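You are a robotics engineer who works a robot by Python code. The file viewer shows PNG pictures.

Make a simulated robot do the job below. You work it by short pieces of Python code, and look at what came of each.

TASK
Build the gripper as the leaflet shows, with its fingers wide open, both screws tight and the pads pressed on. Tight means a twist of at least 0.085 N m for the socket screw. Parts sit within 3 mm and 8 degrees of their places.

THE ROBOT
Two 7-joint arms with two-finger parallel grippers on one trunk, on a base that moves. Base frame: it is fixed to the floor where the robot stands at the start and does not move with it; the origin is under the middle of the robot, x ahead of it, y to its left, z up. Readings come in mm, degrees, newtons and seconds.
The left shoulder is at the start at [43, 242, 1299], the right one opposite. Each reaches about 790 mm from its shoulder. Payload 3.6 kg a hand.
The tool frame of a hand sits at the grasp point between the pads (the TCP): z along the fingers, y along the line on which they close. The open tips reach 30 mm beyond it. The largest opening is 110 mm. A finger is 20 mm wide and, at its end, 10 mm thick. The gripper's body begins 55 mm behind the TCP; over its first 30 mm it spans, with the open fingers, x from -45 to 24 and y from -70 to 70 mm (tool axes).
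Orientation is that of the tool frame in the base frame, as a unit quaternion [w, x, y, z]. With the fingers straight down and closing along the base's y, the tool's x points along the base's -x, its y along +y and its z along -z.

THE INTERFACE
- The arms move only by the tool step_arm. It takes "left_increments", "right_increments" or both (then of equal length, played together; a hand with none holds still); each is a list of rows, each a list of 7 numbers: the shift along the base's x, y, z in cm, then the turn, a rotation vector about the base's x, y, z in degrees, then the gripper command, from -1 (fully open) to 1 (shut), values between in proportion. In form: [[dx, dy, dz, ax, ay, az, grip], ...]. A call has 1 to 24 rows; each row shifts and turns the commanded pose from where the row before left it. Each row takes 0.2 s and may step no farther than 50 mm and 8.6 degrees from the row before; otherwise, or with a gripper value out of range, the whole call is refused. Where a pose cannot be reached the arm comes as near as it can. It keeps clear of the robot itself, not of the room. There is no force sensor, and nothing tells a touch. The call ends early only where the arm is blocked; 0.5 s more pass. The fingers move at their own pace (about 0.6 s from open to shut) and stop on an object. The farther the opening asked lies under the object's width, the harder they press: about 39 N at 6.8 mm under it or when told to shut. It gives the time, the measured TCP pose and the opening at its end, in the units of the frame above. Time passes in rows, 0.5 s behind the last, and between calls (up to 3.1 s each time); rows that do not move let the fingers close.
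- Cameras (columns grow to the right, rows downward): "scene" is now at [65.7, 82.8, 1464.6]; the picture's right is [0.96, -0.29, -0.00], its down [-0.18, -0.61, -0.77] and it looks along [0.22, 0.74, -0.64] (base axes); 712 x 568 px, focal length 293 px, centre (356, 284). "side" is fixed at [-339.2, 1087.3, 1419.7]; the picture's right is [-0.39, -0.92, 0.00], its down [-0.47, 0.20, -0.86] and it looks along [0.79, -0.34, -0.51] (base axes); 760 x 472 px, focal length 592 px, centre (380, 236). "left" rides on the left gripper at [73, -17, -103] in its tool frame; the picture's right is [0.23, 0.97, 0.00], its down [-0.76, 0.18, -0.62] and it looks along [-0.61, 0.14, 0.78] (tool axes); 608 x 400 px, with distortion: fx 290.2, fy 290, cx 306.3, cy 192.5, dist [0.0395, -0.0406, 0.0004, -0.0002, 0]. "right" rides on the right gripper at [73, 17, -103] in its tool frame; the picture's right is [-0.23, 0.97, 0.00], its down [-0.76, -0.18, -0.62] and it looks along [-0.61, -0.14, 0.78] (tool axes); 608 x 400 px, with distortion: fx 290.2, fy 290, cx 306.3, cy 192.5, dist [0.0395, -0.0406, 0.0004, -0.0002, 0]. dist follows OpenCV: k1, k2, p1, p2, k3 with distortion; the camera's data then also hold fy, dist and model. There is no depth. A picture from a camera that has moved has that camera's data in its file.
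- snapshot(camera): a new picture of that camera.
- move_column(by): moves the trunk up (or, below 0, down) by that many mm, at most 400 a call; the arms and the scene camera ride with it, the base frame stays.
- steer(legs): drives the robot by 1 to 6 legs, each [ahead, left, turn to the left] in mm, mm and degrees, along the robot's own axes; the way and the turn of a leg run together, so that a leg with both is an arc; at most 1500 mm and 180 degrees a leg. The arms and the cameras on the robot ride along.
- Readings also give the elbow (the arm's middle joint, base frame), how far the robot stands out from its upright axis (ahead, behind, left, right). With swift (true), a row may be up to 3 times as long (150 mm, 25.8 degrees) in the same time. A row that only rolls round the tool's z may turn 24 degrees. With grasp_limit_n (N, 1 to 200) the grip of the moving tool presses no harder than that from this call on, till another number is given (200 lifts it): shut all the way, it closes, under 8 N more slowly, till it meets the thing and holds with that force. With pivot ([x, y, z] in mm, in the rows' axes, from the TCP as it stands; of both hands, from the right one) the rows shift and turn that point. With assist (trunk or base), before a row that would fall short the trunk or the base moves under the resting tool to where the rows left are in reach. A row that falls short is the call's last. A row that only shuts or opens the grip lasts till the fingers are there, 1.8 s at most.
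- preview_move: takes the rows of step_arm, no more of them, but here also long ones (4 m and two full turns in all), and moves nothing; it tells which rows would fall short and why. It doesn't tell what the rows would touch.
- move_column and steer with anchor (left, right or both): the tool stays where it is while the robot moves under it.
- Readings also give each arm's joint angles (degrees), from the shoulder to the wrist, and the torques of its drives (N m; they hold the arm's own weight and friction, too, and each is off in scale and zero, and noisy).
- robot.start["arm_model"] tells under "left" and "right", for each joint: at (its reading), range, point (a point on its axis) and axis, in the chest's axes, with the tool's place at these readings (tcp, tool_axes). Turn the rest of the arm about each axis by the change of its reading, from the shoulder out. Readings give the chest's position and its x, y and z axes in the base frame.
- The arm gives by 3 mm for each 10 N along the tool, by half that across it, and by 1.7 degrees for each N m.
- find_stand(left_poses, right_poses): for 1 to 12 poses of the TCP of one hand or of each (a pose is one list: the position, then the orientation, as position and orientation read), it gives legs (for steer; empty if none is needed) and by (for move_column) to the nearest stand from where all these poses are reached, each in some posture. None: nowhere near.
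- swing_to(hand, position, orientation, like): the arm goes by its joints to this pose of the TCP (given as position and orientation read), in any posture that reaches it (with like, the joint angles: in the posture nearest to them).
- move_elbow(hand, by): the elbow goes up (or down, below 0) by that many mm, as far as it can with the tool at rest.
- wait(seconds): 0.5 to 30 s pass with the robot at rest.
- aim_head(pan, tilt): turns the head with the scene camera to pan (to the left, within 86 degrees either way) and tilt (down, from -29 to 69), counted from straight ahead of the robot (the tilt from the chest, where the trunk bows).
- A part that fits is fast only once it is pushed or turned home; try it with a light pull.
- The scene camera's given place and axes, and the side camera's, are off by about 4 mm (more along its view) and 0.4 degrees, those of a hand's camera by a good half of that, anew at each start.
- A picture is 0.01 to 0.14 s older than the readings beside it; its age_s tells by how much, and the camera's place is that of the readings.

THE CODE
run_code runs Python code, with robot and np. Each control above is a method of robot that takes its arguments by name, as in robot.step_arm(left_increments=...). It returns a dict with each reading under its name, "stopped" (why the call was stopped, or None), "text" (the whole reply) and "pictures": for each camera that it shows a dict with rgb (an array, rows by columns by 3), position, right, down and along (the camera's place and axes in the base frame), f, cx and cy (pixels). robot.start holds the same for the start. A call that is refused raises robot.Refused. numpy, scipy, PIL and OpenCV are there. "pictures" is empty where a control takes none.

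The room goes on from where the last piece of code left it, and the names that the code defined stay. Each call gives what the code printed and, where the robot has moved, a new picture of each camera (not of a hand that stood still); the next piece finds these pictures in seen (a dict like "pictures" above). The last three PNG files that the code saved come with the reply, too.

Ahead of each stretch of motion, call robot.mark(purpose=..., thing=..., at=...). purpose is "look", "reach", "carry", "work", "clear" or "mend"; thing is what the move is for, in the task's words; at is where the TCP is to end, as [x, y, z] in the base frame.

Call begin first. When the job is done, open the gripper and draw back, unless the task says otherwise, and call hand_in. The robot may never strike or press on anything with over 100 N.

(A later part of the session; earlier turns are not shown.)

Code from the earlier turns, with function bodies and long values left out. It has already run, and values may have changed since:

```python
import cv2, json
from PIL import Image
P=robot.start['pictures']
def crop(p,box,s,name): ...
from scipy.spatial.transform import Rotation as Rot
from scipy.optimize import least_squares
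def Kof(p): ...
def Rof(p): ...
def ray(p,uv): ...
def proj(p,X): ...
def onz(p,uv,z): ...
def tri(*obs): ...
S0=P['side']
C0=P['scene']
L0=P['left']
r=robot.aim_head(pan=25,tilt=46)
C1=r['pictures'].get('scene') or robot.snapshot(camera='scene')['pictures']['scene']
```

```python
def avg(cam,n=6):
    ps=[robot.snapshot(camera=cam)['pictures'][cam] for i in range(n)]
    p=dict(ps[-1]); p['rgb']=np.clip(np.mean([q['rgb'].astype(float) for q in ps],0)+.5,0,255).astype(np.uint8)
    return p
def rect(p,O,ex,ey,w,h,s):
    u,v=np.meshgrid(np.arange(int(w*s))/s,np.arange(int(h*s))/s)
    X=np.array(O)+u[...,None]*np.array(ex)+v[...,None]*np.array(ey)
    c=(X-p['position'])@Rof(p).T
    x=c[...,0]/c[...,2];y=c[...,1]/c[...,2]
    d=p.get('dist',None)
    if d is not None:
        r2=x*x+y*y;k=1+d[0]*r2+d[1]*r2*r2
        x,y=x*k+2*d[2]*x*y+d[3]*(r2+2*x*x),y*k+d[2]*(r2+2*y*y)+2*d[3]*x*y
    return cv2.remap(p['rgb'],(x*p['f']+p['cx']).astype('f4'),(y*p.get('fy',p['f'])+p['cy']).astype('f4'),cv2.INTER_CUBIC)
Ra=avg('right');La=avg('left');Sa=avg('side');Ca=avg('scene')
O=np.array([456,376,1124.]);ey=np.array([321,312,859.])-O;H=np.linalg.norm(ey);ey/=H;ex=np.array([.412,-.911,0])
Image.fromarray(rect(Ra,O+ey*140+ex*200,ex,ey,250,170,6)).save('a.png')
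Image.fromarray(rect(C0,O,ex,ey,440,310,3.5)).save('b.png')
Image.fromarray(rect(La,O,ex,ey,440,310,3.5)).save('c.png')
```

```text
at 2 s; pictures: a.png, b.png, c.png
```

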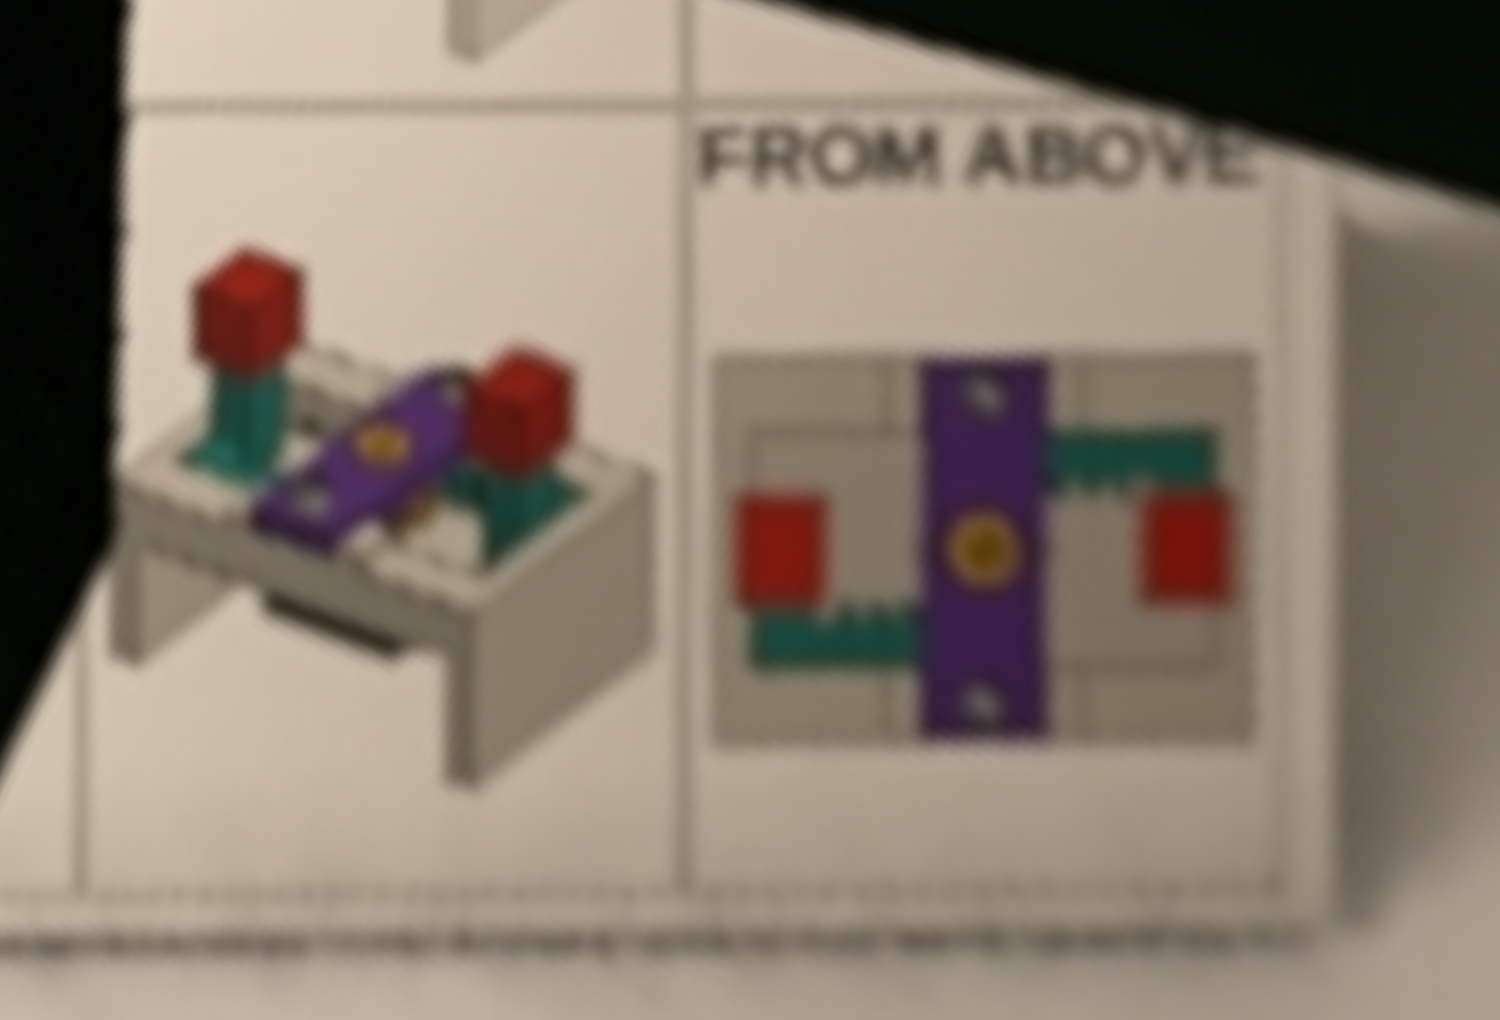

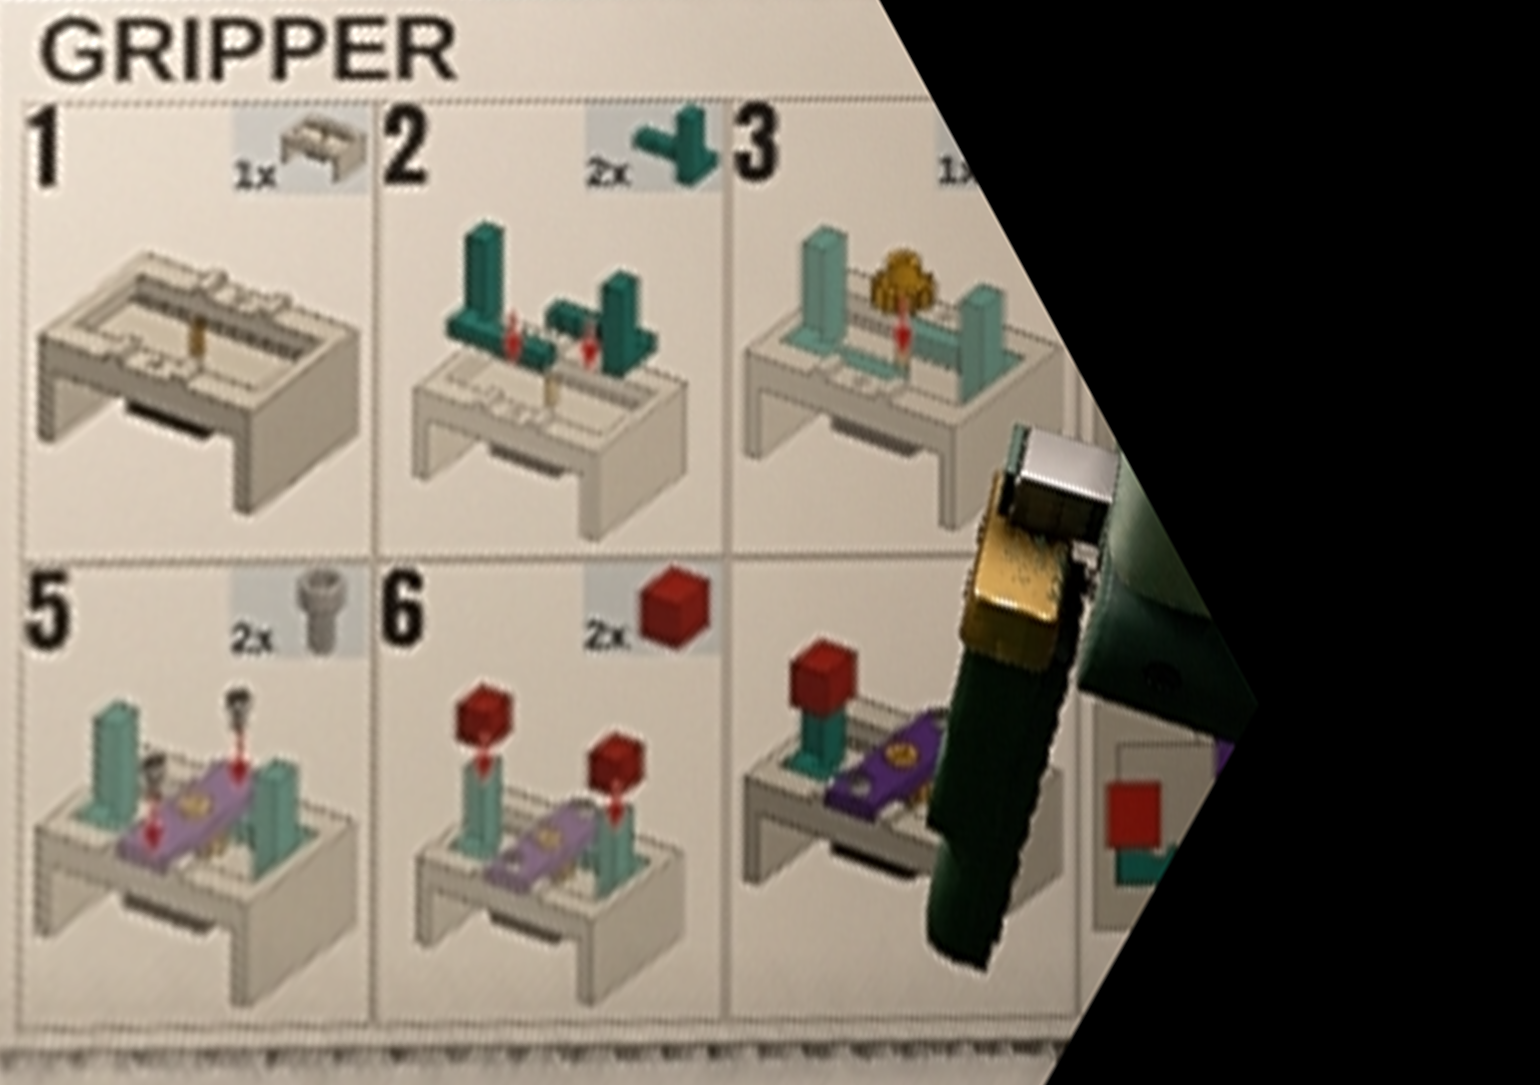

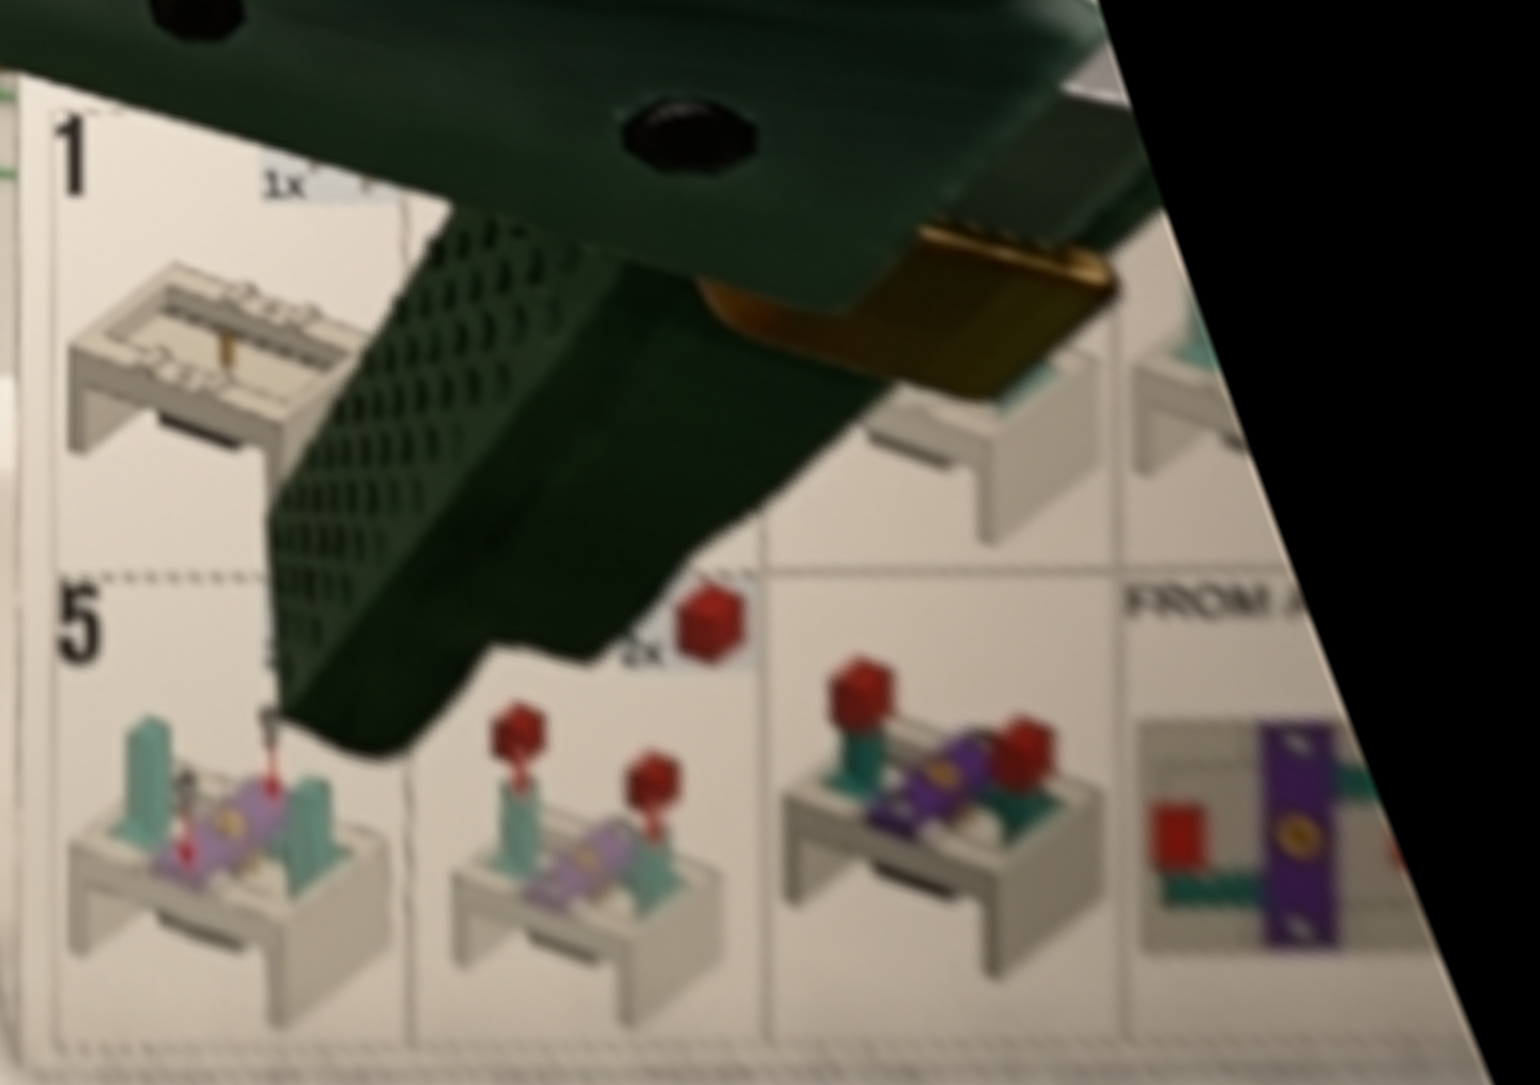

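```python
e1=onz(C1,(100,388),860);e2=onz(C1,(480,387),860);print(e1,e2)
e1=onz(Sa,(435,470),860);e2=onz(Sa,(737,163),860)
ea=(e1-e2);ea/=np.linalg.norm(ea);ed=np.array([ea[1],-ea[0],0]);TH=np.degrees(np.arctan2(ed[1],ed[0]));print(TH,e1@ed)
def T(X): X=np.array(X);return np.array([X@ed,X@ea,X[2]])
def B(d,a,z): return ed*d+ea*a+np.array([0,0,z])
def sp(u,v): return (170+u/4-.375,230+v/4-.375)
def cp(u,v): return (290+u/6-.42,200+v/6-.42)
for n,a,b in [('post1',(789,292),(368,351)),('post2',(565,420),(265,273)),('pinion',(305,357),(403,237)),('pad1',(473,257),(488,282)),('pad2',(152,418),(353,194)),('tip',(307,479),(313,250)),('pin',(1218,152),(515,555)),('hole1',(1138,142),(548,526)),('hole2',(1299,183),(484,603)),('c',(1068,212),(458,480)),('c',(1278,268),(372,571)),('c',(1360,118),(583,663)),('c',(1168,70),(661,558))]:
    X,e=tri((Sa,sp(*a)),(C0,cp(*b)));print(n,T(X),e)
for n,a,z in [('scr1',(541,724),885),('scr2',(624,790),885),('cover',(717,661),872),('coverh',(717,588),872),('coverh',(718,739),872),('hend',(660,262),876),('hfront',(478,378),876),('rail',(822,468),866),('rail',(932,535),866)]:
    print(n,T(onz(Sa,sp(*a),z)))
Image.fromarray(rect(Sa,B(800,950,863),-ea,-ed,600,430,2.5)).save('a.png')
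def Qd(yaw): # tool down, yaw about base z
    return Rot.from_euler('z',yaw,degrees=True)*Rot.from_quat([0,1,0,0])
def wxyz(R): q=R.as_quat();return [float(q[3]),float(q[0]),float(q[1]),float(q[2])]
lp=[list(B(d,a,z))+wxyz(Qd(TH)) for d,a,z in [(543,471,930),(720,830,895),(720,680,895),(460,830,895),(543,471,1050)]]
rp=[list(B(d,a,z))+wxyz(Qd(TH)) for d,a,z in [(543,471,930),(543,471,1080)]]
print(robot.find_stand(left_poses=lp,right_poses=rp))
```

```text
[131.97 638.21 860.  ] [473.35 -86.49 860.  ]
24.301410899850058 385.25389654895616
post1 [599.4  655.31 917.74] [array([-0.2, -0.3]), array([-0.1,  0.1])]
post2 [605.13 754.17 918.35] [array([-0.1, -0.2]), array([-0.1,  0.1])]
pinion [726.46 771.02 887.55] [array([0.1, 0.2]), array([ 0.1, -0.1])]
pad1 [726.75 693.91 890.29] [array([-0.1, -0.2]), array([-0.1,  0.1])]
pad2 [733.77 828.65 891.01] [array([0.2, 0.4]), array([ 0.1, -0.1])]
tip [680.72 805.07 880.55] [array([0.1, 0.1]), array([ 0. , -0.1])]
pin [541.14 480.79 917.84] [array([-0.7, -1. ]), array([-0.4,  0.5])]
hole1 [571.95 489.48 912.89] [array([-0.7, -1. ]), array([-0.4,  0.5])]
hole2 [511.28 470.3  912.37] [array([-0.8, -1.1]), array([-0.5,  0.6])]
c [563.39 544.52 912.57] [array([-0.7, -1. ]), array([-0.3,  0.5])]
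c [486.92 521.06 912.42] [array([-0.8, -1. ]), array([-0.4,  0.5])]
c [519.17 414.09 910.92] [array([-0.7, -0.9]), array([-0.4,  0.5])]
c [595.37 437.65 912.62] [array([-0.8, -1.2]), array([-0.5,  0.7])]
scr1 [538.19 825.76 885.  ]
scr2 [502.03 826.07 885.  ]
cover [526.9  764.28 872.  ]
coverh [549.43 741.84 872.  ]
coverh [504.32 786.35 872.  ]
hend [686.63 635.9  876.  ]
hfront [684.29 728.27 876.  ]
rail [568.37 671.73 866.  ]
rail [518.39 671.26 866.  ]
{'stopped': None, 'text': 'legs: [[-75.0, 450.0, 0.0], [0.0, 0.0, 15.0]]\nby: -200.0', 'legs': [[-75.0, 450.0, 0.0], [0.0, 0.0, 15.0]], 'by': -200.0, 'pictures': {}}
at 2 s; pictures: scene, side, a.png
```

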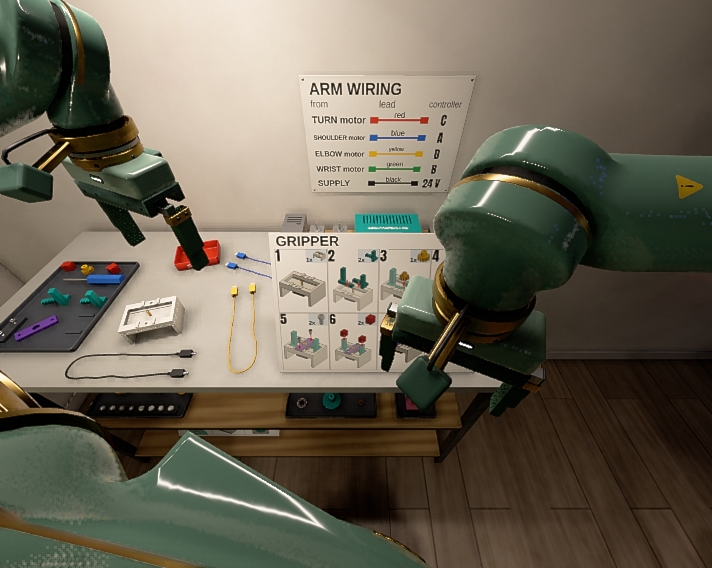

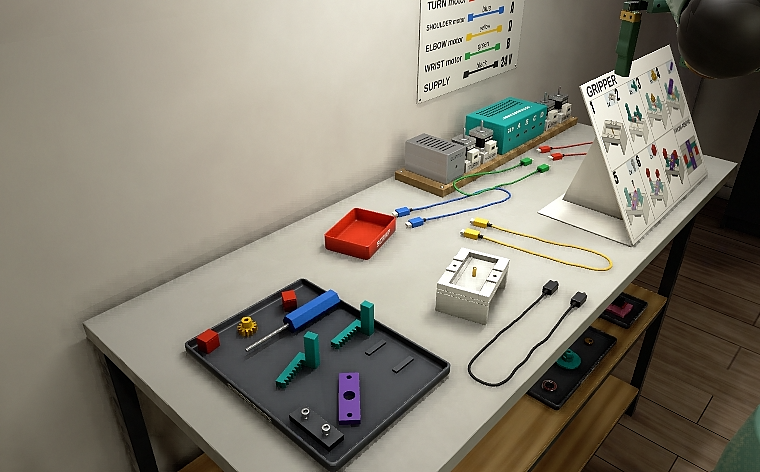

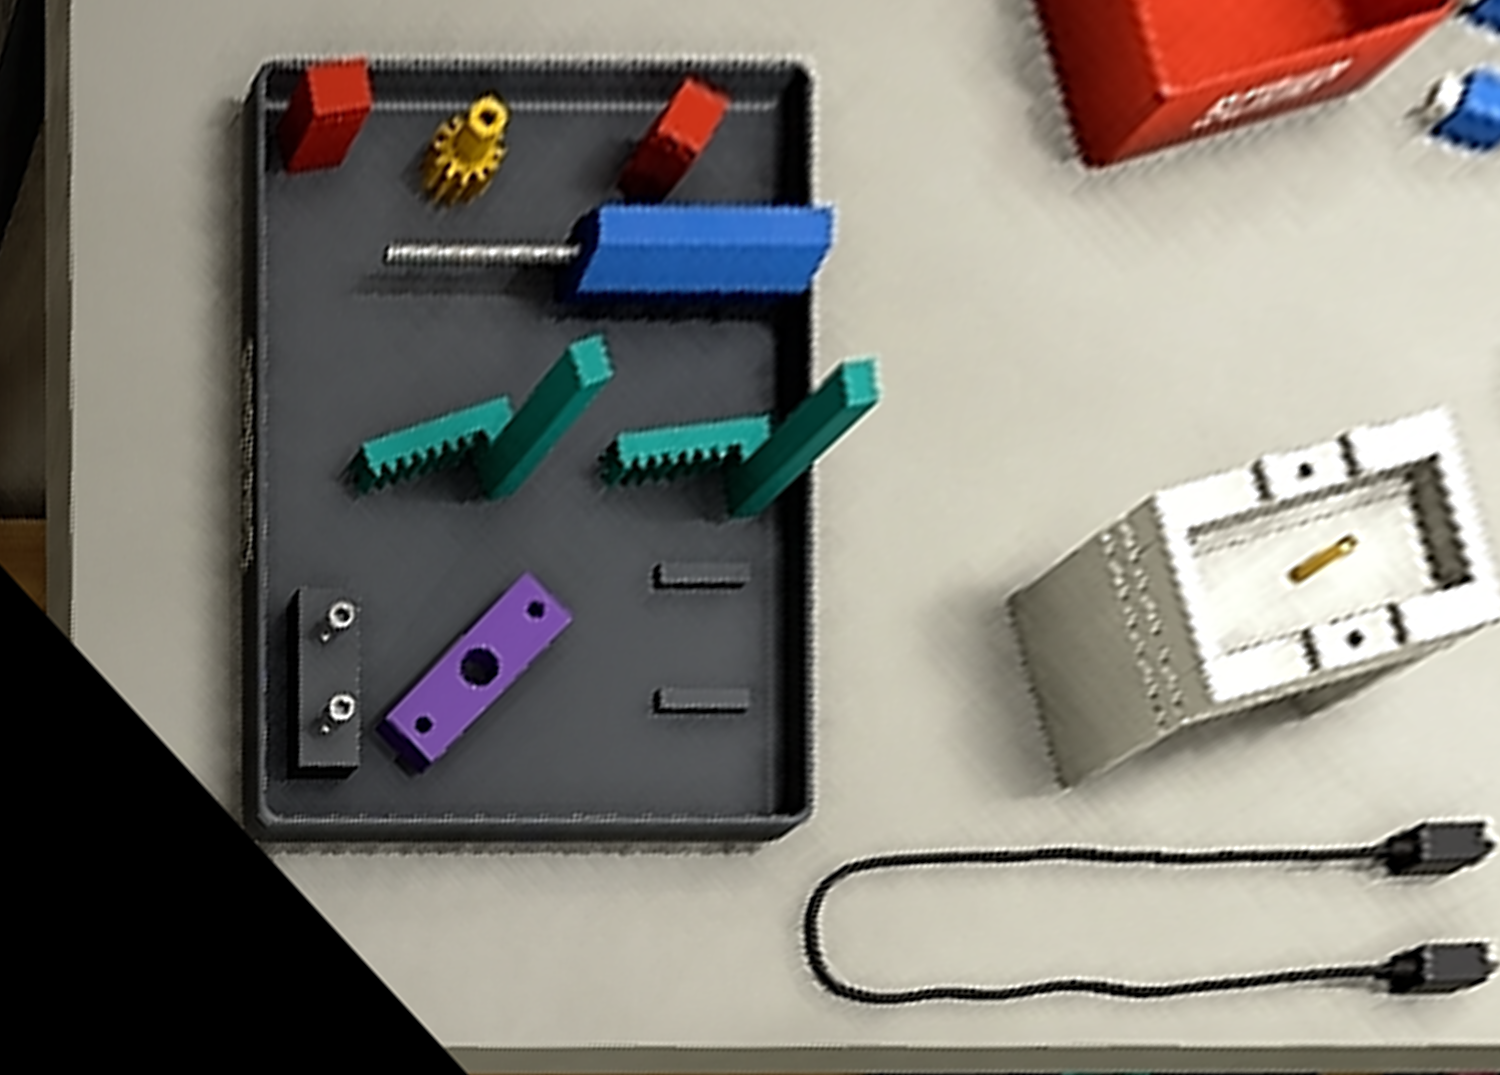

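```python
for z in (700,750,800):
    print(z,[T(onz(C0,uv,z)) for uv in [(167,341),(117,246),(0,404)]])
AM=robot.start['arm_model']
def fk(hand,q,full=False):
    m=AM[hand];R=np.eye(3);t=np.zeros(3);pts=[];axs=[]
    for i in range(7):
        p=np.array(m['point'][i]);a=np.array(m['axis'][i]);a=a/np.linalg.norm(a)
        pts.append(R@p+t);axs.append(R@a)
        Ri=Rot.from_rotvec(a*np.radians(q[i]-m['at'][i])).as_matrix()
        t=t+R@(p-Ri@p);R=R@Ri
    P=R@np.array(m['tcp'])+t;M=R@np.array(m['tool_axes']).T
    return (P,M,np.array(pts),np.array(axs)) if full else (P,M)
def ik(hand,P,M,chest,q0,w=0.02):
    cp_,cA=chest;Pc=cA@(np.array(P)-cp_);Mc=cA@M
    rg=np.array(AM[hand]['range'])
    def f(q):
        p,m=fk(hand,q);return np.r_[p-Pc,Rot.from_matrix(m@Mc.T).as_rotvec()*300,w*(q-q0)]
    s=least_squares(f,np.clip(q0,rg[:,0]+2.1,rg[:,1]-2.1),bounds=(rg[:,0]+2,rg[:,1]-2))
    return s.x,np.linalg.norm(s.fun[:6])
def chest_of(r): return np.array(r['chest position']),np.array(r['chest axes'])
for h in ('left','right'):
    p,m=fk(h,robot.start[h+'_joint angles']);c=chest_of(robot.start);print(c[0]+c[1].T@p)
def mkchest(d,a,z,bow,head=TH):
    R=Rot.from_euler('z',head,degrees=True)*Rot.from_euler('y',bow,degrees=True)
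    return B(d+27,a,z),R.as_matrix().T
for ch in [mkchest(90,540,1200,5),mkchest(90,560,1150,5)]:
  print()
  q=np.array(robot.start['left_joint angles'])
  for n,d,a,z,yaw in [('h',590,660,1000,0),('r1',599,655,930,5),('H',545,440,970,17),('r2',605,754,930,15),('H',530,520,970,107),('H',530,520,970,197),('pin',726,771,905,0),('pad',734,829,905,0),('cov',527,764,897,-45),('scr',502,826,910,0),('drv',686,700,895,-90)]:
    q,e=ik('left',B(d,a,z),Qd(TH+yaw).as_matrix(),ch,q);print(n,q.round(0),round(e,1))
```

```text
700 [array([ 31.83, 930.56, 700.  ]), array([  13.56, 1719.48,  700.  ]), array([-374.62,  994.64,  700.  ])]
750 [array([ 35.89, 872.88, 750.  ]), array([  18.82, 1610.21,  750.  ]), array([-343.98,  932.77,  750.  ])]
800 [array([ 39.95, 815.19, 800.  ]), array([  24.07, 1500.93,  800.  ]), array([-313.34,  870.89,  800.  ])]
[ 286.17  398.75 1226.16]
[ 283.66   14.06 1171.99]

h [-64. 145.  63. 102. 126. -79.  83.] 55.1
r1 [-64. 145.  53. 104. 119. -65.  84.] 84.7
H [-64. 145.  67. 119. 115. -63. 114.] 213.7
r2 [-64. 145.  46.  95. 125. -66.  81.] 30.0
H [-64. 145.  57. 108. 131. -57. 170.] 174.1
H [-63. 145.  28. 130. 162.  27. 170.] 276.7
pin [ 73.   2. -13.  25. 156. 113. 147.] 0.1
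pad [ 80.   5.  -9.  11. 158. 103. 144.] 4.7
cov [ 78.  -2. -18.   4. 159. 115. 100.] 165.3
scr [ 79.   7. -20.   4. 162. 119. 133.] 186.6
drv [ 62.   4. -30.  51. 162. 128.  65.] 0.0

h [-64. 145.  71. 101. 131. -88.  88.] 59.9
r1 [-64. 145.  61. 104. 123. -74.  88.] 81.5
H [-64. 145.  73. 118. 119. -68. 116.] 219.8
r2 [-64. 145.  55.  94. 128. -77.  87.] 22.2
H [-64. 145.  62. 106. 134. -61. 170.] 185.5
H [-59. 145.  29. 134. 162.  28. 170.] 298.1
pin [-64. 143.  73. 114. 162. 162. 170.] 404.2
pad [-64. 137.  71. 115. 162. 162. 167.] 397.8
cov [-64. 135.  61. 142. 162. 162. 154.] 343.4
scr [-64. 112.  62. 142. 162. 162. 170.] 319.5
drv [-64. 129.  30. 140. 162.  81. 170.] 353.9
at 2 s; pictures: none, as the robot has not moved
```

```python
rng=np.random.default_rng(0)
def sols(hand,P,M,ch,n=40):
    rg=np.array(AM[hand]['range']);out=[]
    for i in range(n):
        q0=rng.uniform(rg[:,0],rg[:,1]);q,e=ik(hand,P,M,ch,q0,w=0.005)
        if e<0.5: out.append(q)
    return out
ch=mkchest(100,490,1170,5)
for n,d,a,z,yaw in [('H',541,480,950,17),('pad',734,829,905,0)]:
    print(n)
    S=sols('left',B(d,a,z),Qd(TH+yaw).as_matrix(),ch,50)
    for q in sorted(S,key=lambda q:(q[5]>0,q[4]>0,q[2])):
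        el=ch[0]+ch[1].T@fk('left',q,True)[2][3]
        print(q.round(0),T(el).round(0))
```

```text
H
[ 125.   -5. -135.   89.  147.  -59.   99.] [ 424.  685. 1307.]
[ 118.    1. -125.   89.  137.  -70.  109.] [ 441.  715. 1276.]
[ 104.    8. -107.   89.  126.  -89.  122.] [ 457.  748. 1210.]
[ 101.    9. -103.   89.  124.  -93.  124.] [ 458.  752. 1197.]
[  95.   10.  -95.   89.  122. -103.  128.] [ 459.  757. 1164.]
[  89.   10.  -87.   89.  120. -111.  132.] [ 457.  757. 1136.]
[  87.   10.  -85.   89.  120. -115.  134.] [ 456.  756. 1126.]
[  84.   10.  -81.   89.  119. -119.  136.] [ 454.  755. 1112.]
[  70.    5.  -64.   89.  120. -144.  147.] [ 436.  734. 1049.]
[  64.    2.  -56.   89.  126. -161.  157.] [ 424.  717. 1023.]
[ 128.   -7. -139.   89.  -58.   56. -116.] [ 417.  673. 1316.]
[ 113.    5. -118.   89.  -91.   77. -109.] [ 448.  730. 1252.]
[ 112.    5. -117.   89.  -92.   78. -109.] [ 449.  732. 1250.]
[  98.   10.  -99.   89. -117.   98. -114.] [ 459.  755. 1180.]
[  95.   10.  -95.   89. -122.  103. -116.] [ 459.  756. 1165.]
[  83.    9.  -81.   89. -142.  120. -126.] [ 454.  754. 1111.]
[  64.    2.  -56.   89.  162.  162. -166.] [ 423.  717. 1022.]
[  64.    2.  -56.   89.  162.  162. -167.] [ 423.  717. 1022.]
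pad
[  81.    1.   50.   22.  -12. -110.   18.] [ 453.  761. 1112.]
[ 90.  -1. 102.  22. -70. -97.   9.] [ 457.  755. 1136.]
[ 90.  -1. 102.  22. -70. -97.   9.] [ 457.  755. 1136.]
[ 92.  -0. 115.  22. -84. -94.   8.] [ 458.  757. 1142.]
[ 94.   1. 126.  22. -96. -91.   8.] [ 458.  760. 1146.]
[  96.    2.  137.   22. -108.  -89.    9.] [ 458.  763. 1150.]
[  97.    3.  145.   22. -118.  -88.    9.] [ 457.  767. 1153.]
[  92.   19. -113.   22.  140.  -94.   29.] [ 449.  808. 1141.]
[  88.   20.  -89.   22.  120. -100.   33.] [ 447.  810. 1131.]
[  79.   15.  -30.   22.   70. -113.   34.] [ 447.  797. 1107.]
[  77.    8.    8.   22.   33. -116.   28.] [ 449.  779. 1102.]
[  78.    6.   20.   22.   21. -115.   25.] [ 450.  773. 1104.]
[  78.    6.   22.   22.   19. -115.   25.] [ 450.  773. 1104.]
[  78.    5.   22.   22.   18. -115.   25.] [ 450.  772. 1104.]
[  78.    5.   23.   22.   18. -115.   25.] [ 450.  772. 1104.]
[  94.   18. -123.   22.  -86.   92.  153.] [ 450.  806. 1145.]
[  93.   18. -122.   22.  -88.   92.  153.] [ 450.  806. 1145.]
[  93.   19. -117.   22.  -93.   93.  153.] [ 449.  807. 1143.]
[  90.   20. -103.   22. -108.   97.  152.] [ 448.  809. 1137.]
[  84.   19.  -70.   22. -142.  105.  148.] [ 447.  808. 1122.]
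[  82.   18.  -59.   22. -153.  107.  146.] [ 446.  806. 1117.]
[ 78.  13. -17.  22. 162. 115. 136.] [ 447.  791. 1104.]
[ 77.   8.   8.  22. 136. 116. 131.] [ 449.  779. 1102.]
[ 78.   5.  22.  22. 122. 115. 129.] [ 450.  772. 1104.]
[ 79.   3.  38.  22. 108. 113. 127.] [ 452.  765. 1108.]
[ 85.  -1.  77.  22.  73. 104. 127.] [ 456.  755. 1123.]
[ 86.  -1.  78.  22.  72. 103. 127.] [ 456.  755. 1124.]
[ 91.  -1. 106.  22.  47.  96. 130.] [ 457.  756. 1138.]
at 2 s; pictures: none, as the robot has not moved
```

```python
print('leg',T(onz(C1,(439,462),0)))
print('shelf corner',T(tri((C1,(461,428)),(Sa,(667,297)))[0]),tri((C1,(461,428)),(Sa,(667,297)))[1])
print('shelf2 corner',T(tri((C1,(439,456)),(Sa,(639,391)))[0]),tri((C1,(439,456)),(Sa,(639,391)))[1])
for far in (734,780,830):
    lp=[list(B(d,a,z))+wxyz(Qd(TH)) for d,a,z in [(543,471,930),(far,830,905),(500,830,895),(543,471,1050)]]
    rp=[list(B(d,a,z))+wxyz(Qd(TH)) for d,a,z in [(543,471,930),(543,471,1080),(far-60,300,905)]]
    f=robot.find_stand(left_poses=lp,right_poses=rp);print(f['text'])
crop(C1,(60,380,560,520),3,'a.png')
```

```text
leg [ 453.06 -372.56    0.  ]
shelf corner [ 442.22 -348.31  457.49] [array([0.1, 0.9]), array([-0.8, -0.6])]
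shelf2 corner [ 443.57 -349.61  107.6 ] [array([0.2, 1.7]), array([-1.8, -1.4])]
legs: [[-75.0, 450.0, 0.0], [0.0, 0.0, 15.0]]
by: -200.0
legs: [[-75.0, 450.0, 0.0], [0.0, 0.0, 15.0]]
by: -200.0
legs: None
by: None
at 2 s; pictures: scene, side, a.png
```

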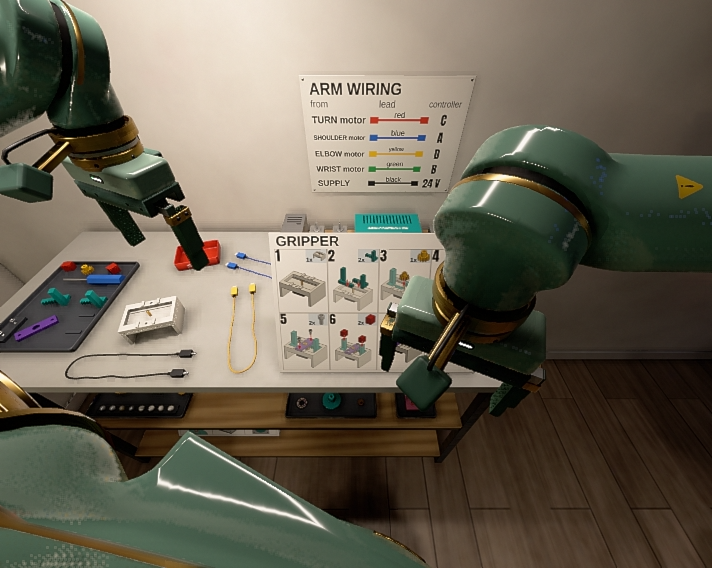

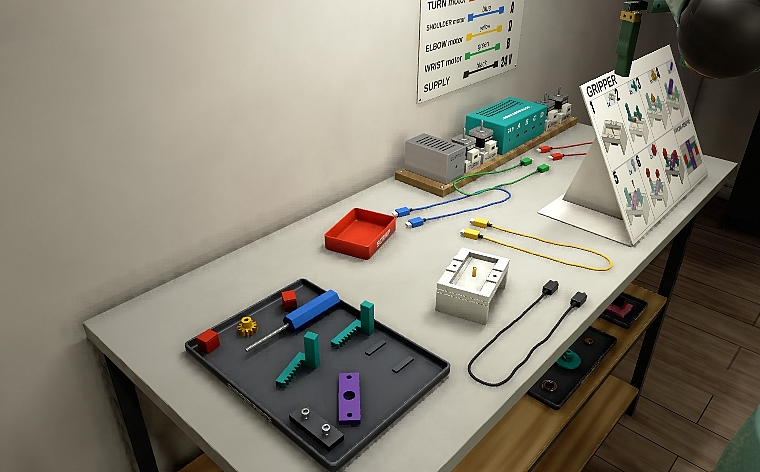

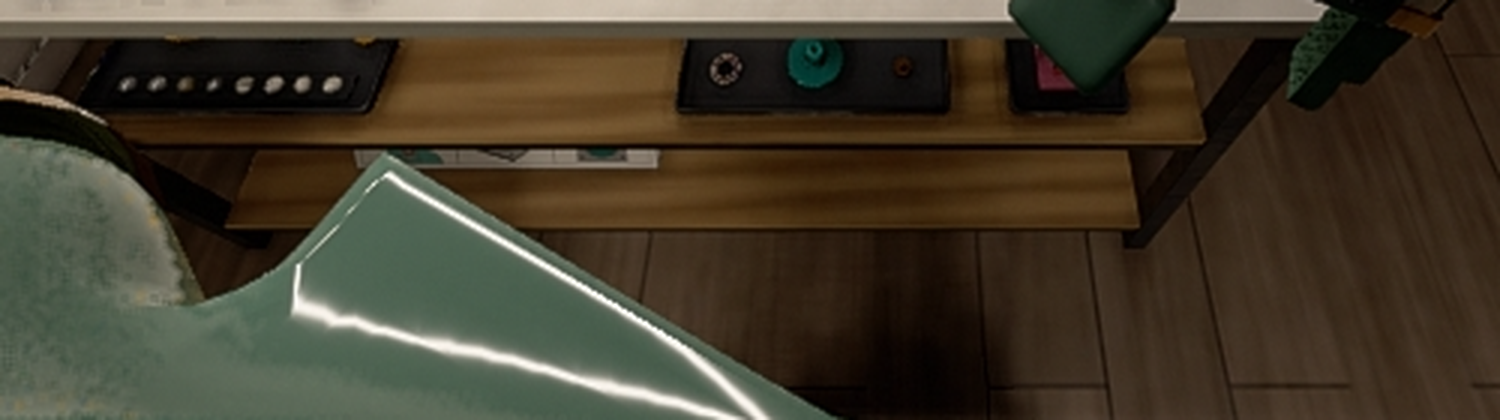

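```python
robot.mark(purpose="reach",thing="stand in front of the housing and the tray",at=[float(v) for v in B(405,908,1225)])
r=robot.steer(legs=[[-70,230,24.2]])
x,y,h=r['robot x, y, heading'];print(r['stopped'],T([x,y,0]),h,r['stands out'])
goal=B(112,510,0);dv=goal-np.array([x,y,0]);hh=np.radians(h)
leg=[float(dv[0]*np.cos(hh)+dv[1]*np.sin(hh)),float(-dv[0]*np.sin(hh)+dv[1]*np.cos(hh)),0.0];print(leg)
C2=r['pictures'].get('scene')
if r['stopped'] is None:
    r=robot.steer(legs=[leg])
print(r['text']);x,y,h=r['robot x, y, heading'];print(T([x,y,0]))
```

```text
None [-21.16 240.85   0.  ] 24.7 [415.0, 309.0, 619.0, 329.0]
[135.02616330569185, 268.2195305824163, 0.0]
t: 6.3
left_position: [-13.6, 996.1, 1226.5]
left_orientation: [0.001, -0.214, 0.977, 0.001]
left_opening: 110.2
left_joint angles: [-11.1, 89.1, 41.0, 128.9, 162.9, -143.3, 98.0]
left_joint torques: [5.65, 11.13, 5.64, -1.54, -0.11, 0.0, 0.07]
left_elbow: [-278.0, 1044.2, 1307.4]
right_position: [145.0, 644.1, 1172.5]
right_orientation: [0.0, -0.215, 0.977, 0.0]
right_opening: 109.9
right_joint angles: [107.7, 10.3, -89.3, 118.7, -109.1, 104.2, -104.7]
right_joint torques: [15.83, 2.27, 6.2, -1.15, -0.25, -0.05, -0.16]
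right_elbow: [320.3, 414.7, 1374.9]
trunk travel left (down, up): [-413.0, 350.0]
robot x, y, heading: [-108.0, 518.4, 25.0]
stands out: [414.0, 302.0, 619.0, 330.0]
chest position: [-86.8, 523.7, 1300.2]
chest axes: [[0.9058, 0.4187, -0.0649], [-0.4195, 0.9078, 0.0008], [0.0592, 0.0264, 0.9979]]
head pan, tilt: [25.1, 45.9]
[114.91 516.91   0.  ]
at 6 s; pictures: scene, right, left, side
```

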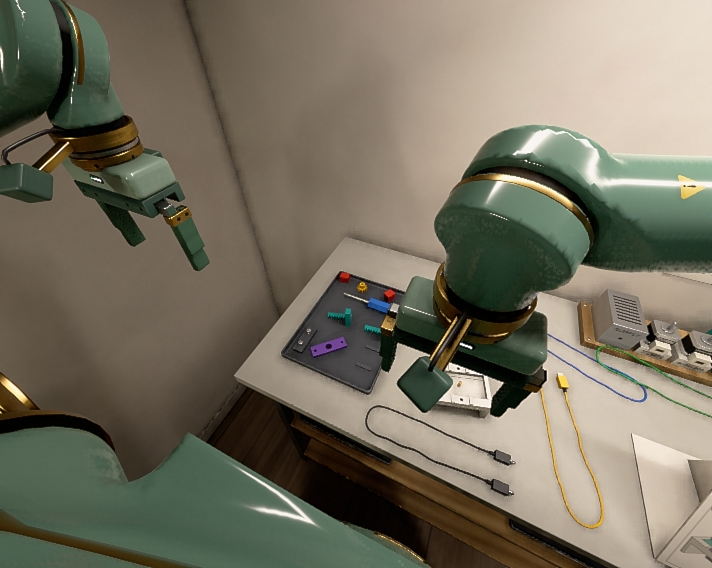

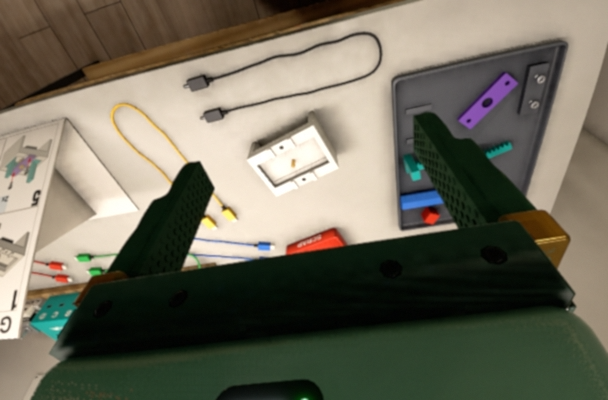

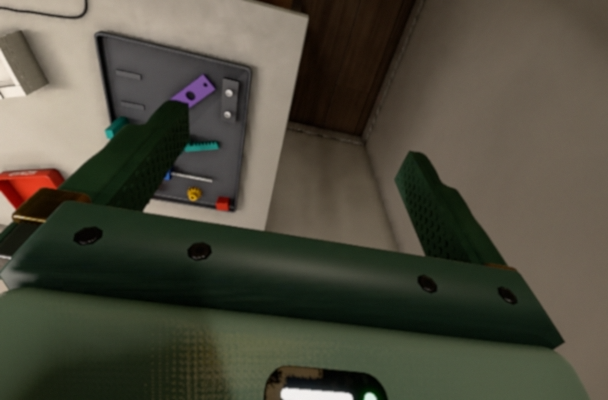

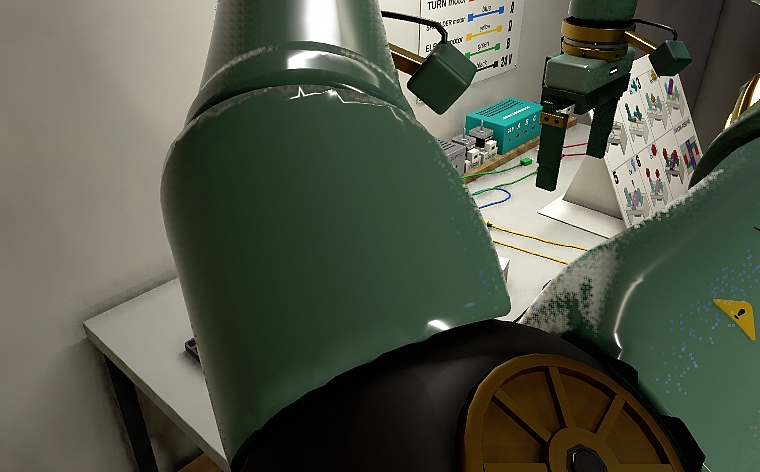

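```python
L1=seen['left'];R1=seen['right']
print('wall',T(onz(L1,(364,140),0)),T(onz(L1,(420,10),0)))
print('table corner',T(onz(L1,(309,14),860)),T(onz(Sa,(84,322),860)))
robot.mark(purpose="reach",thing="first rack",at=[float(v) for v in B(400,913,1106)])
r=robot.move_column(by=-120)
print(r['text'])
```

```text
wall [ 949.57 1350.23    0.  ] [ 368.76 1359.58    0.  ]
table corner [379.81 912.67 860.  ] [928.63 919.1  860.  ]
t: 8.8
left_position: [-1.7, 1001.8, 1092.0]
left_orientation: [-0.022, -0.215, 0.976, -0.005]
left_opening: 110.2
left_joint angles: [-40.6, 86.9, 73.5, 131.6, 164.1, -144.5, 99.3]
left_joint torques: [5.11, 7.84, 6.27, -1.85, -0.22, 0.15, -0.04]
left_elbow: [-261.8, 1054.7, 1182.8]
right_position: [145.8, 647.3, 1051.9]
right_orientation: [-0.001, -0.215, 0.977, 0.0]
right_opening: 109.9
right_joint angles: [119.8, 8.7, -93.7, 123.5, -100.6, 93.6, -95.7]
right_joint torques: [17.26, 2.37, 6.15, -1.62, -0.25, 0.09, -0.18]
right_elbow: [333.7, 433.0, 1289.2]
trunk travel left (down, up): [-296.0, 468.0]
robot x, y, heading: [-108.1, 518.0, 25.0]
stands out: [440.0, 303.0, 621.0, 324.0]
chest position: [-57.8, 538.9, 1182.7]
chest axes: [[0.8973, 0.4147, -0.1514], [-0.4196, 0.9077, -0.0002], [0.1373, 0.0637, 0.9885]]
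head pan, tilt: [25.1, 45.9]
the left hand was carried 13.0 mm aside
at 9 s; pictures: scene, right, left, side
```

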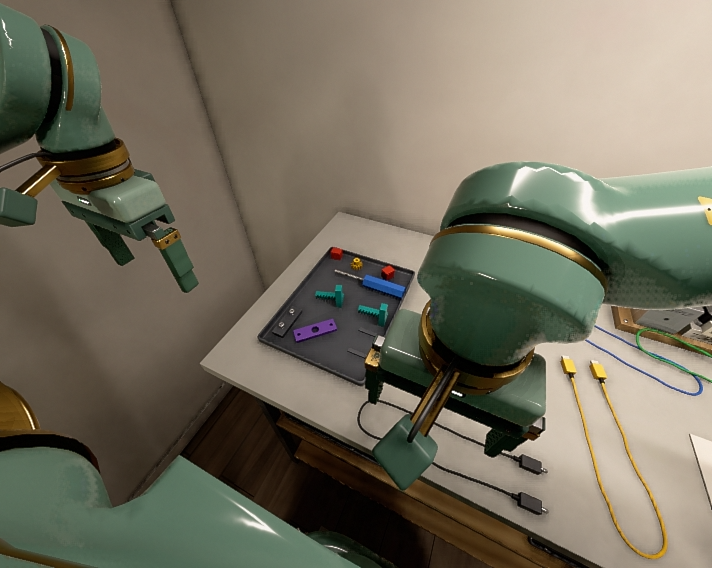

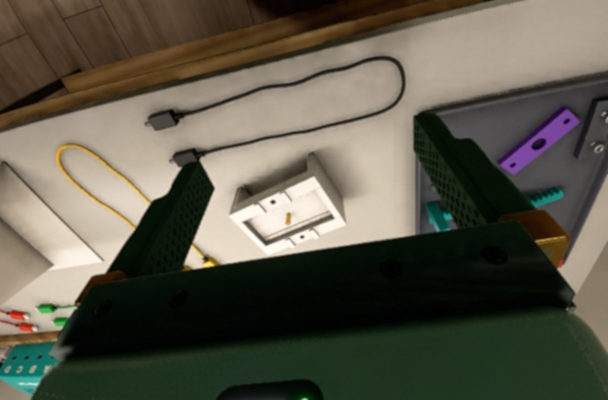

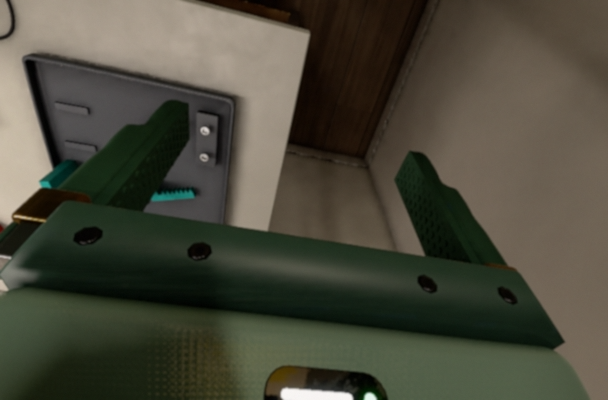

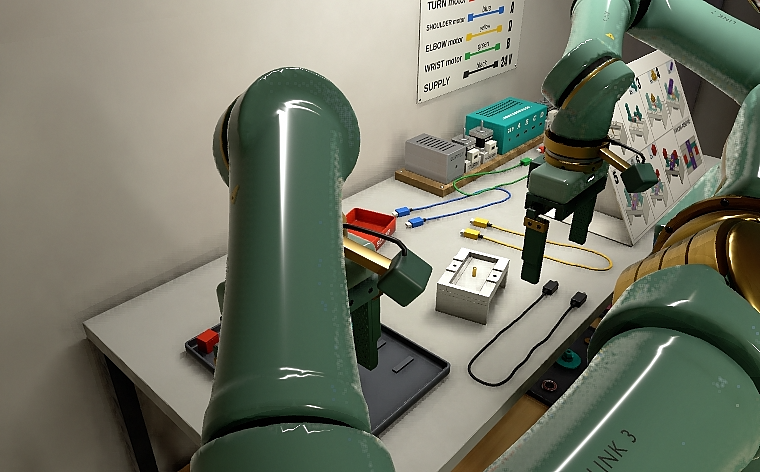

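```python
RT=Rot.from_euler('z',TH,degrees=True)
def Rq(q): return Rot.from_quat([q[1],q[2],q[3],q[0]])
last=r
CMD={h:[np.array(r[h+'_position'],float),Rq(r[h+'_orientation']),-1.0] for h in ('left','right')}
LOG=[]
def G(w): return float(np.clip(1-2*w/110.,-1,1))
def pose(h,r=None):
    r=r or last; return np.array(r[h+'_position'],float),Rq(r[h+'_orientation'])
def ypr(R):
    E=RT.inv()*R*Rot.from_quat([0,1,0,0]).inv(); z=R.apply([0,0,1]);x=RT.inv().apply(R.apply([1,0,0]))
    return np.array([np.degrees(np.arctan2(-x[1],-x[0])),np.degrees(z@ed),np.degrees(z@ea)])
def show(r=None,hands=('left','right')):
    r=r or last
    for h in hands:
        p,R=pose(h,r)
        print(h,'T',T(p),'yaw,tilt',ypr(R),'err',T(p-CMD[h][0]),np.degrees((R*CMD[h][1].inv()).as_rotvec()),'open',r[h+'_opening'],'\n   q',r[h+'_joint angles'],'tau',r[h+'_joint torques'])
    print('t',r['t'],'stopped',r['stopped'])
def seg(p0,R0,g0,p1,R1,g1,v=40,w=8,n=None,ease=False,rv=None):
    rv=(R1*R0.inv()).as_rotvec() if rv is None else np.radians(rv)
    if n is None: n=max(1,int(np.ceil(max(np.linalg.norm(p1-p0)/v,np.degrees(np.linalg.norm(rv))/w)-1e-6)))
    return [list((p1-p0)/10/n)+list(np.degrees(rv)/n)+[g0+(g1-g0)*(i+1)/n] for i in range(n)]
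def plan(h,wps):
    p,R,g=CMD[h];rows=[]
    for wp in wps:
        p1=B(*wp['p']) if 'p' in wp else (p+B(*wp['dp']) if 'dp' in wp else p)
        rv=None
        if 'roll' in wp: rv=np.array([0,0,wp['roll']]);R1=Rot.from_rotvec(np.radians(rv))*R
        else: R1=wp['R'] if 'R' in wp else (Qd(TH+wp['yaw']) if 'yaw' in wp else R)
        g1=wp.get('g',g)
        rows+=seg(p,R,g,p1,R1,g1,wp.get('v',40),wp.get('w',8),wp.get('n'),rv=rv);p,R,g=p1,R1,g1
    return [[float(x) for x in row] for row in rows],[p,R,g]
def go(left=None,right=None,preview=False,quiet=False,**kw):
    global last
    pl={h:plan(h,w) for h,w in (('left',left),('right',right)) if w}
    n=max(len(v[0]) for v in pl.values())
    rows={h:v[0]+[[0.]*6+[v[1][2]]]*(n-len(v[0])) for h,v in pl.items()}
    if preview:
        k=int(np.ceil(n/24))
        rr={h:[[float(x) for x in np.r_[np.sum(np.array(v[i:i+k])[:,:6],0),v[i:i+k][-1][6]]] for i in range(0,n,k)] for h,v in rows.items()}
        print(n,'rows;',robot.preview_move(**{h+'_increments':v for h,v in rr.items()})['text']);return
    for i in range(0,n,24):
        last=robot.step_arm(**{h+'_increments':v[i:i+24] for h,v in rows.items()},**kw)
        LOG.append({k:v for k,v in last.items() if k!='pictures'})
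        if last['stopped']: break
    for h,v in pl.items(): CMD[h]=v[1]
    if last['stopped']:
        print('STOPPED',last['text'])
        for h in pl: CMD[h][0],CMD[h][1]=pose(h)
    if not quiet: show(hands=list(pl))
    return last
def mark(purpose,thing,p): robot.mark(purpose=purpose,thing=thing,at=[float(v) for v in B(*p)])
SH={}
def shot(name,cam='left',n=4):
    p=avg(cam,n)
    if cam in('left','right'): p['tcp'],p['R']=pose(cam);p['open']=last[cam+'_opening']
    p['cam']=cam;SH[name]=p;return p
shot('R2','right');shot('L2','left')
def tilted(yaw,tilt): # fingers lean away from the camera side
    return Qd(TH+yaw)*Rot.from_euler('y',-tilt,degrees=True)
Rpark=tilted(55,22);print(T(Rpark.apply([0,0,1])))
pp=np.array([440,320,1000.])
camp=B(*pp)+Rpark.apply([73,17,-103]);print(T(camp))
v=Rpark.inv().apply(B(541,480,910)-camp);print(v,np.degrees(np.arctan2(-v[0],v[2])))
go(right=[dict(p=pp,R=Rpark)],preview=True)
ch=chest_of(last)
q,e=ik('right',B(*pp),Rpark.as_matrix(),ch,np.array(last['right_joint angles']));print(q,e,[T(ch[0]+ch[1].T@x) for x in fk('right',q,True)[2][3:]])
for pt,yaw in [((575,690,1010),5),((599,655,930),5),((553,440,960),17),((734,829,905),0)]:
    q,e=ik('left',B(*pt),Qd(TH+yaw).as_matrix(),ch,np.array([105,15,-100,89,122,-95,90.]));print(q,e,T(ch[0]+ch[1].T@fk('left',q,True)[2][3]))
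```

```text
[ 0.21  0.31 -0.93]
[ 365.12  242.7  1068.15]
[-214.52   -7.96  257.25] 39.824987502387316
8 rows; right hand would fall short: row 1, 2, 3, 4, 5, 6, 7, 8 (row 1: the arm would meet the robot's body; short by 25.0 mm and 7.0 degrees; the last pose is in reach with the trunk moved by 100.0 mm; with assist the robot looks for a place from which the rows are in reach)
[ 145.84   54.26 -145.    142.   -103.03   49.45 -170.  ] 37.447952266030335 [array([ 343.46,   30.98, 1307.29]), array([ 394.27,  102.56, 1266.7 ]), array([ 441.98,  268.63, 1174.61]), array([ 451.  ,  285.21, 1122.93])]
[ 113.49   40.48 -104.9   109.39  128.81  -97.85  101.13] 0.0044336351683530294 [ 433.78  939.76 1238.1 ]
[ 102.15   32.22 -105.48  100.42  117.32  -90.73   99.1 ] 0.003697552810175739 [ 463.97  901.5  1189.1 ]
[ 108.02   -3.16 -106.47   83.97  127.44  -88.51  126.66] 0.004594277773089972 [ 493.93  714.04 1222.13]
[ 93.09  33.21 -97.17  55.13 120.4  -94.44  49.9 ] 0.011691484626321092 [ 460.25  905.56 1149.37]
at 9 s; pictures: scene, side
```

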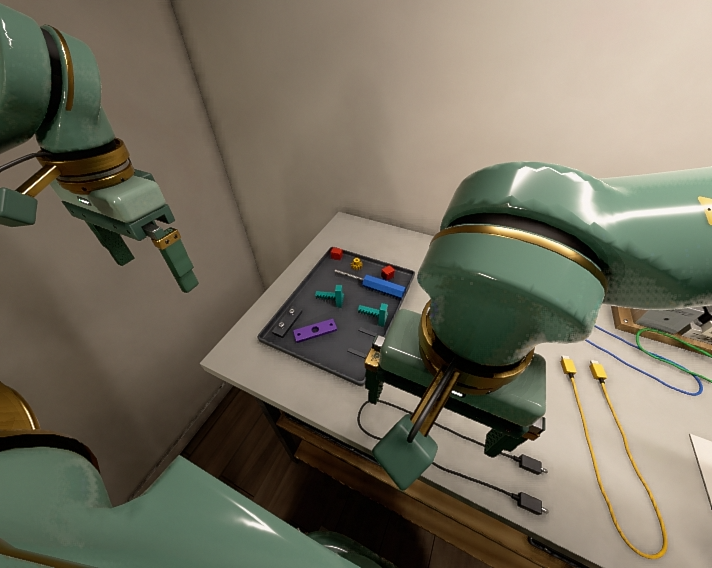

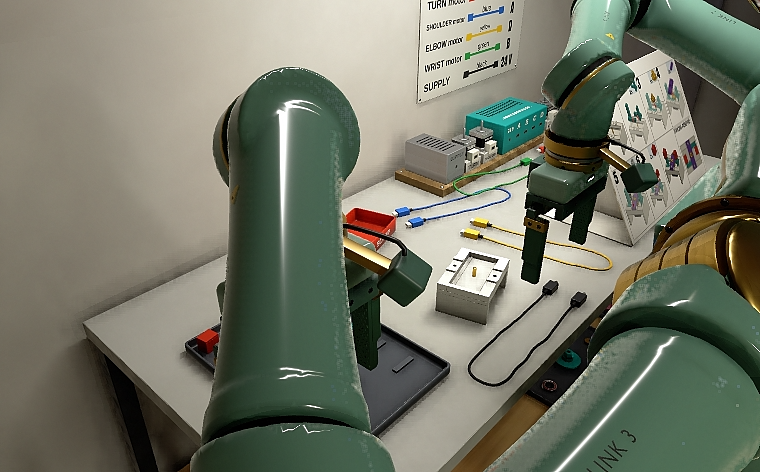

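```python
def lean(yaw,da=0,dd=0): # fingers lean toward +a by da, toward +d by dd
    return Rot.from_rotvec(np.radians(ed*da-ea*dd))*Qd(TH+yaw)
def fakecam(h,P,R):
    s=1 if h=='left' else -1
    p=dict(SH['L2' if h=='left' else 'R2']);R0_=p['R'];D=(R*R0_.inv())
    p['position']=P+D.apply(p['position']-p['tcp'])
    for k in('right','down','along'):p[k]=D.apply(p[k])
    return p
for pp,Rp in [((480,285,1030),lean(0,20)),((480,285,1030),lean(-10,20)),((490,290,1030),lean(10,18))]:
    print(T(Rp.apply([0,0,1])),proj(fakecam('right',B(*pp),Rp),[B(541,480,910),B(553,440,960),B(530,520,990)]).round(0).tolist())
    go(right=[dict(dp=(40,-30,0)),dict(p=pp,R=Rp)],preview=True)
    q,e=ik('right',B(*pp),Rp.as_matrix(),ch,np.array(last['right_joint angles']));print(q,e,[T(ch[0]+ch[1].T@x) for x in fk('right',q,True)[2][3:]])
```

```text
[ 0.    0.34 -0.94] [[463.0, 94.0], [467.0, 139.0], [586.0, 91.0]]
8 rows; every row is in reach
[ 114.45   72.56 -101.27  132.54  -98.67   86.02 -146.64] 0.011395234929304955 [array([ 310.97,  -14.93, 1207.25]), array([ 382.22,   50.42, 1209.78]), array([ 480.03,  220.02, 1208.54]), array([ 480.08,  238.77, 1156.8 ])]
[ 0.    0.34 -0.94] [[476.0, 64.0], [484.0, 111.0], [608.0, 40.0]]
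8 rows; every row is in reach
[ 114.19   72.58 -100.98  132.54  -98.75   86.12 -136.65] 0.010253077366894436 [array([ 310.99,  -14.96, 1206.84]), array([ 382.23,   50.39, 1209.48]), array([ 480.02,  220.01, 1208.53]), array([ 480.07,  238.76, 1156.8 ])]
[-0.    0.31 -0.95] [[454.0, 112.0], [452.0, 156.0], [570.0, 128.0]]
8 rows; every row is in reach
[ 115.54   69.24 -102.43  130.72  -99.69   86.77 -155.46] 0.011925248010359393 [array([ 326.26,   -7.35, 1213.71]), array([ 396.03,   59.61, 1215.09]), array([ 490.03,  231.3 , 1210.7 ]), array([ 490.09,  248.24, 1158.34])]
at 9 s; pictures: scene, side
```

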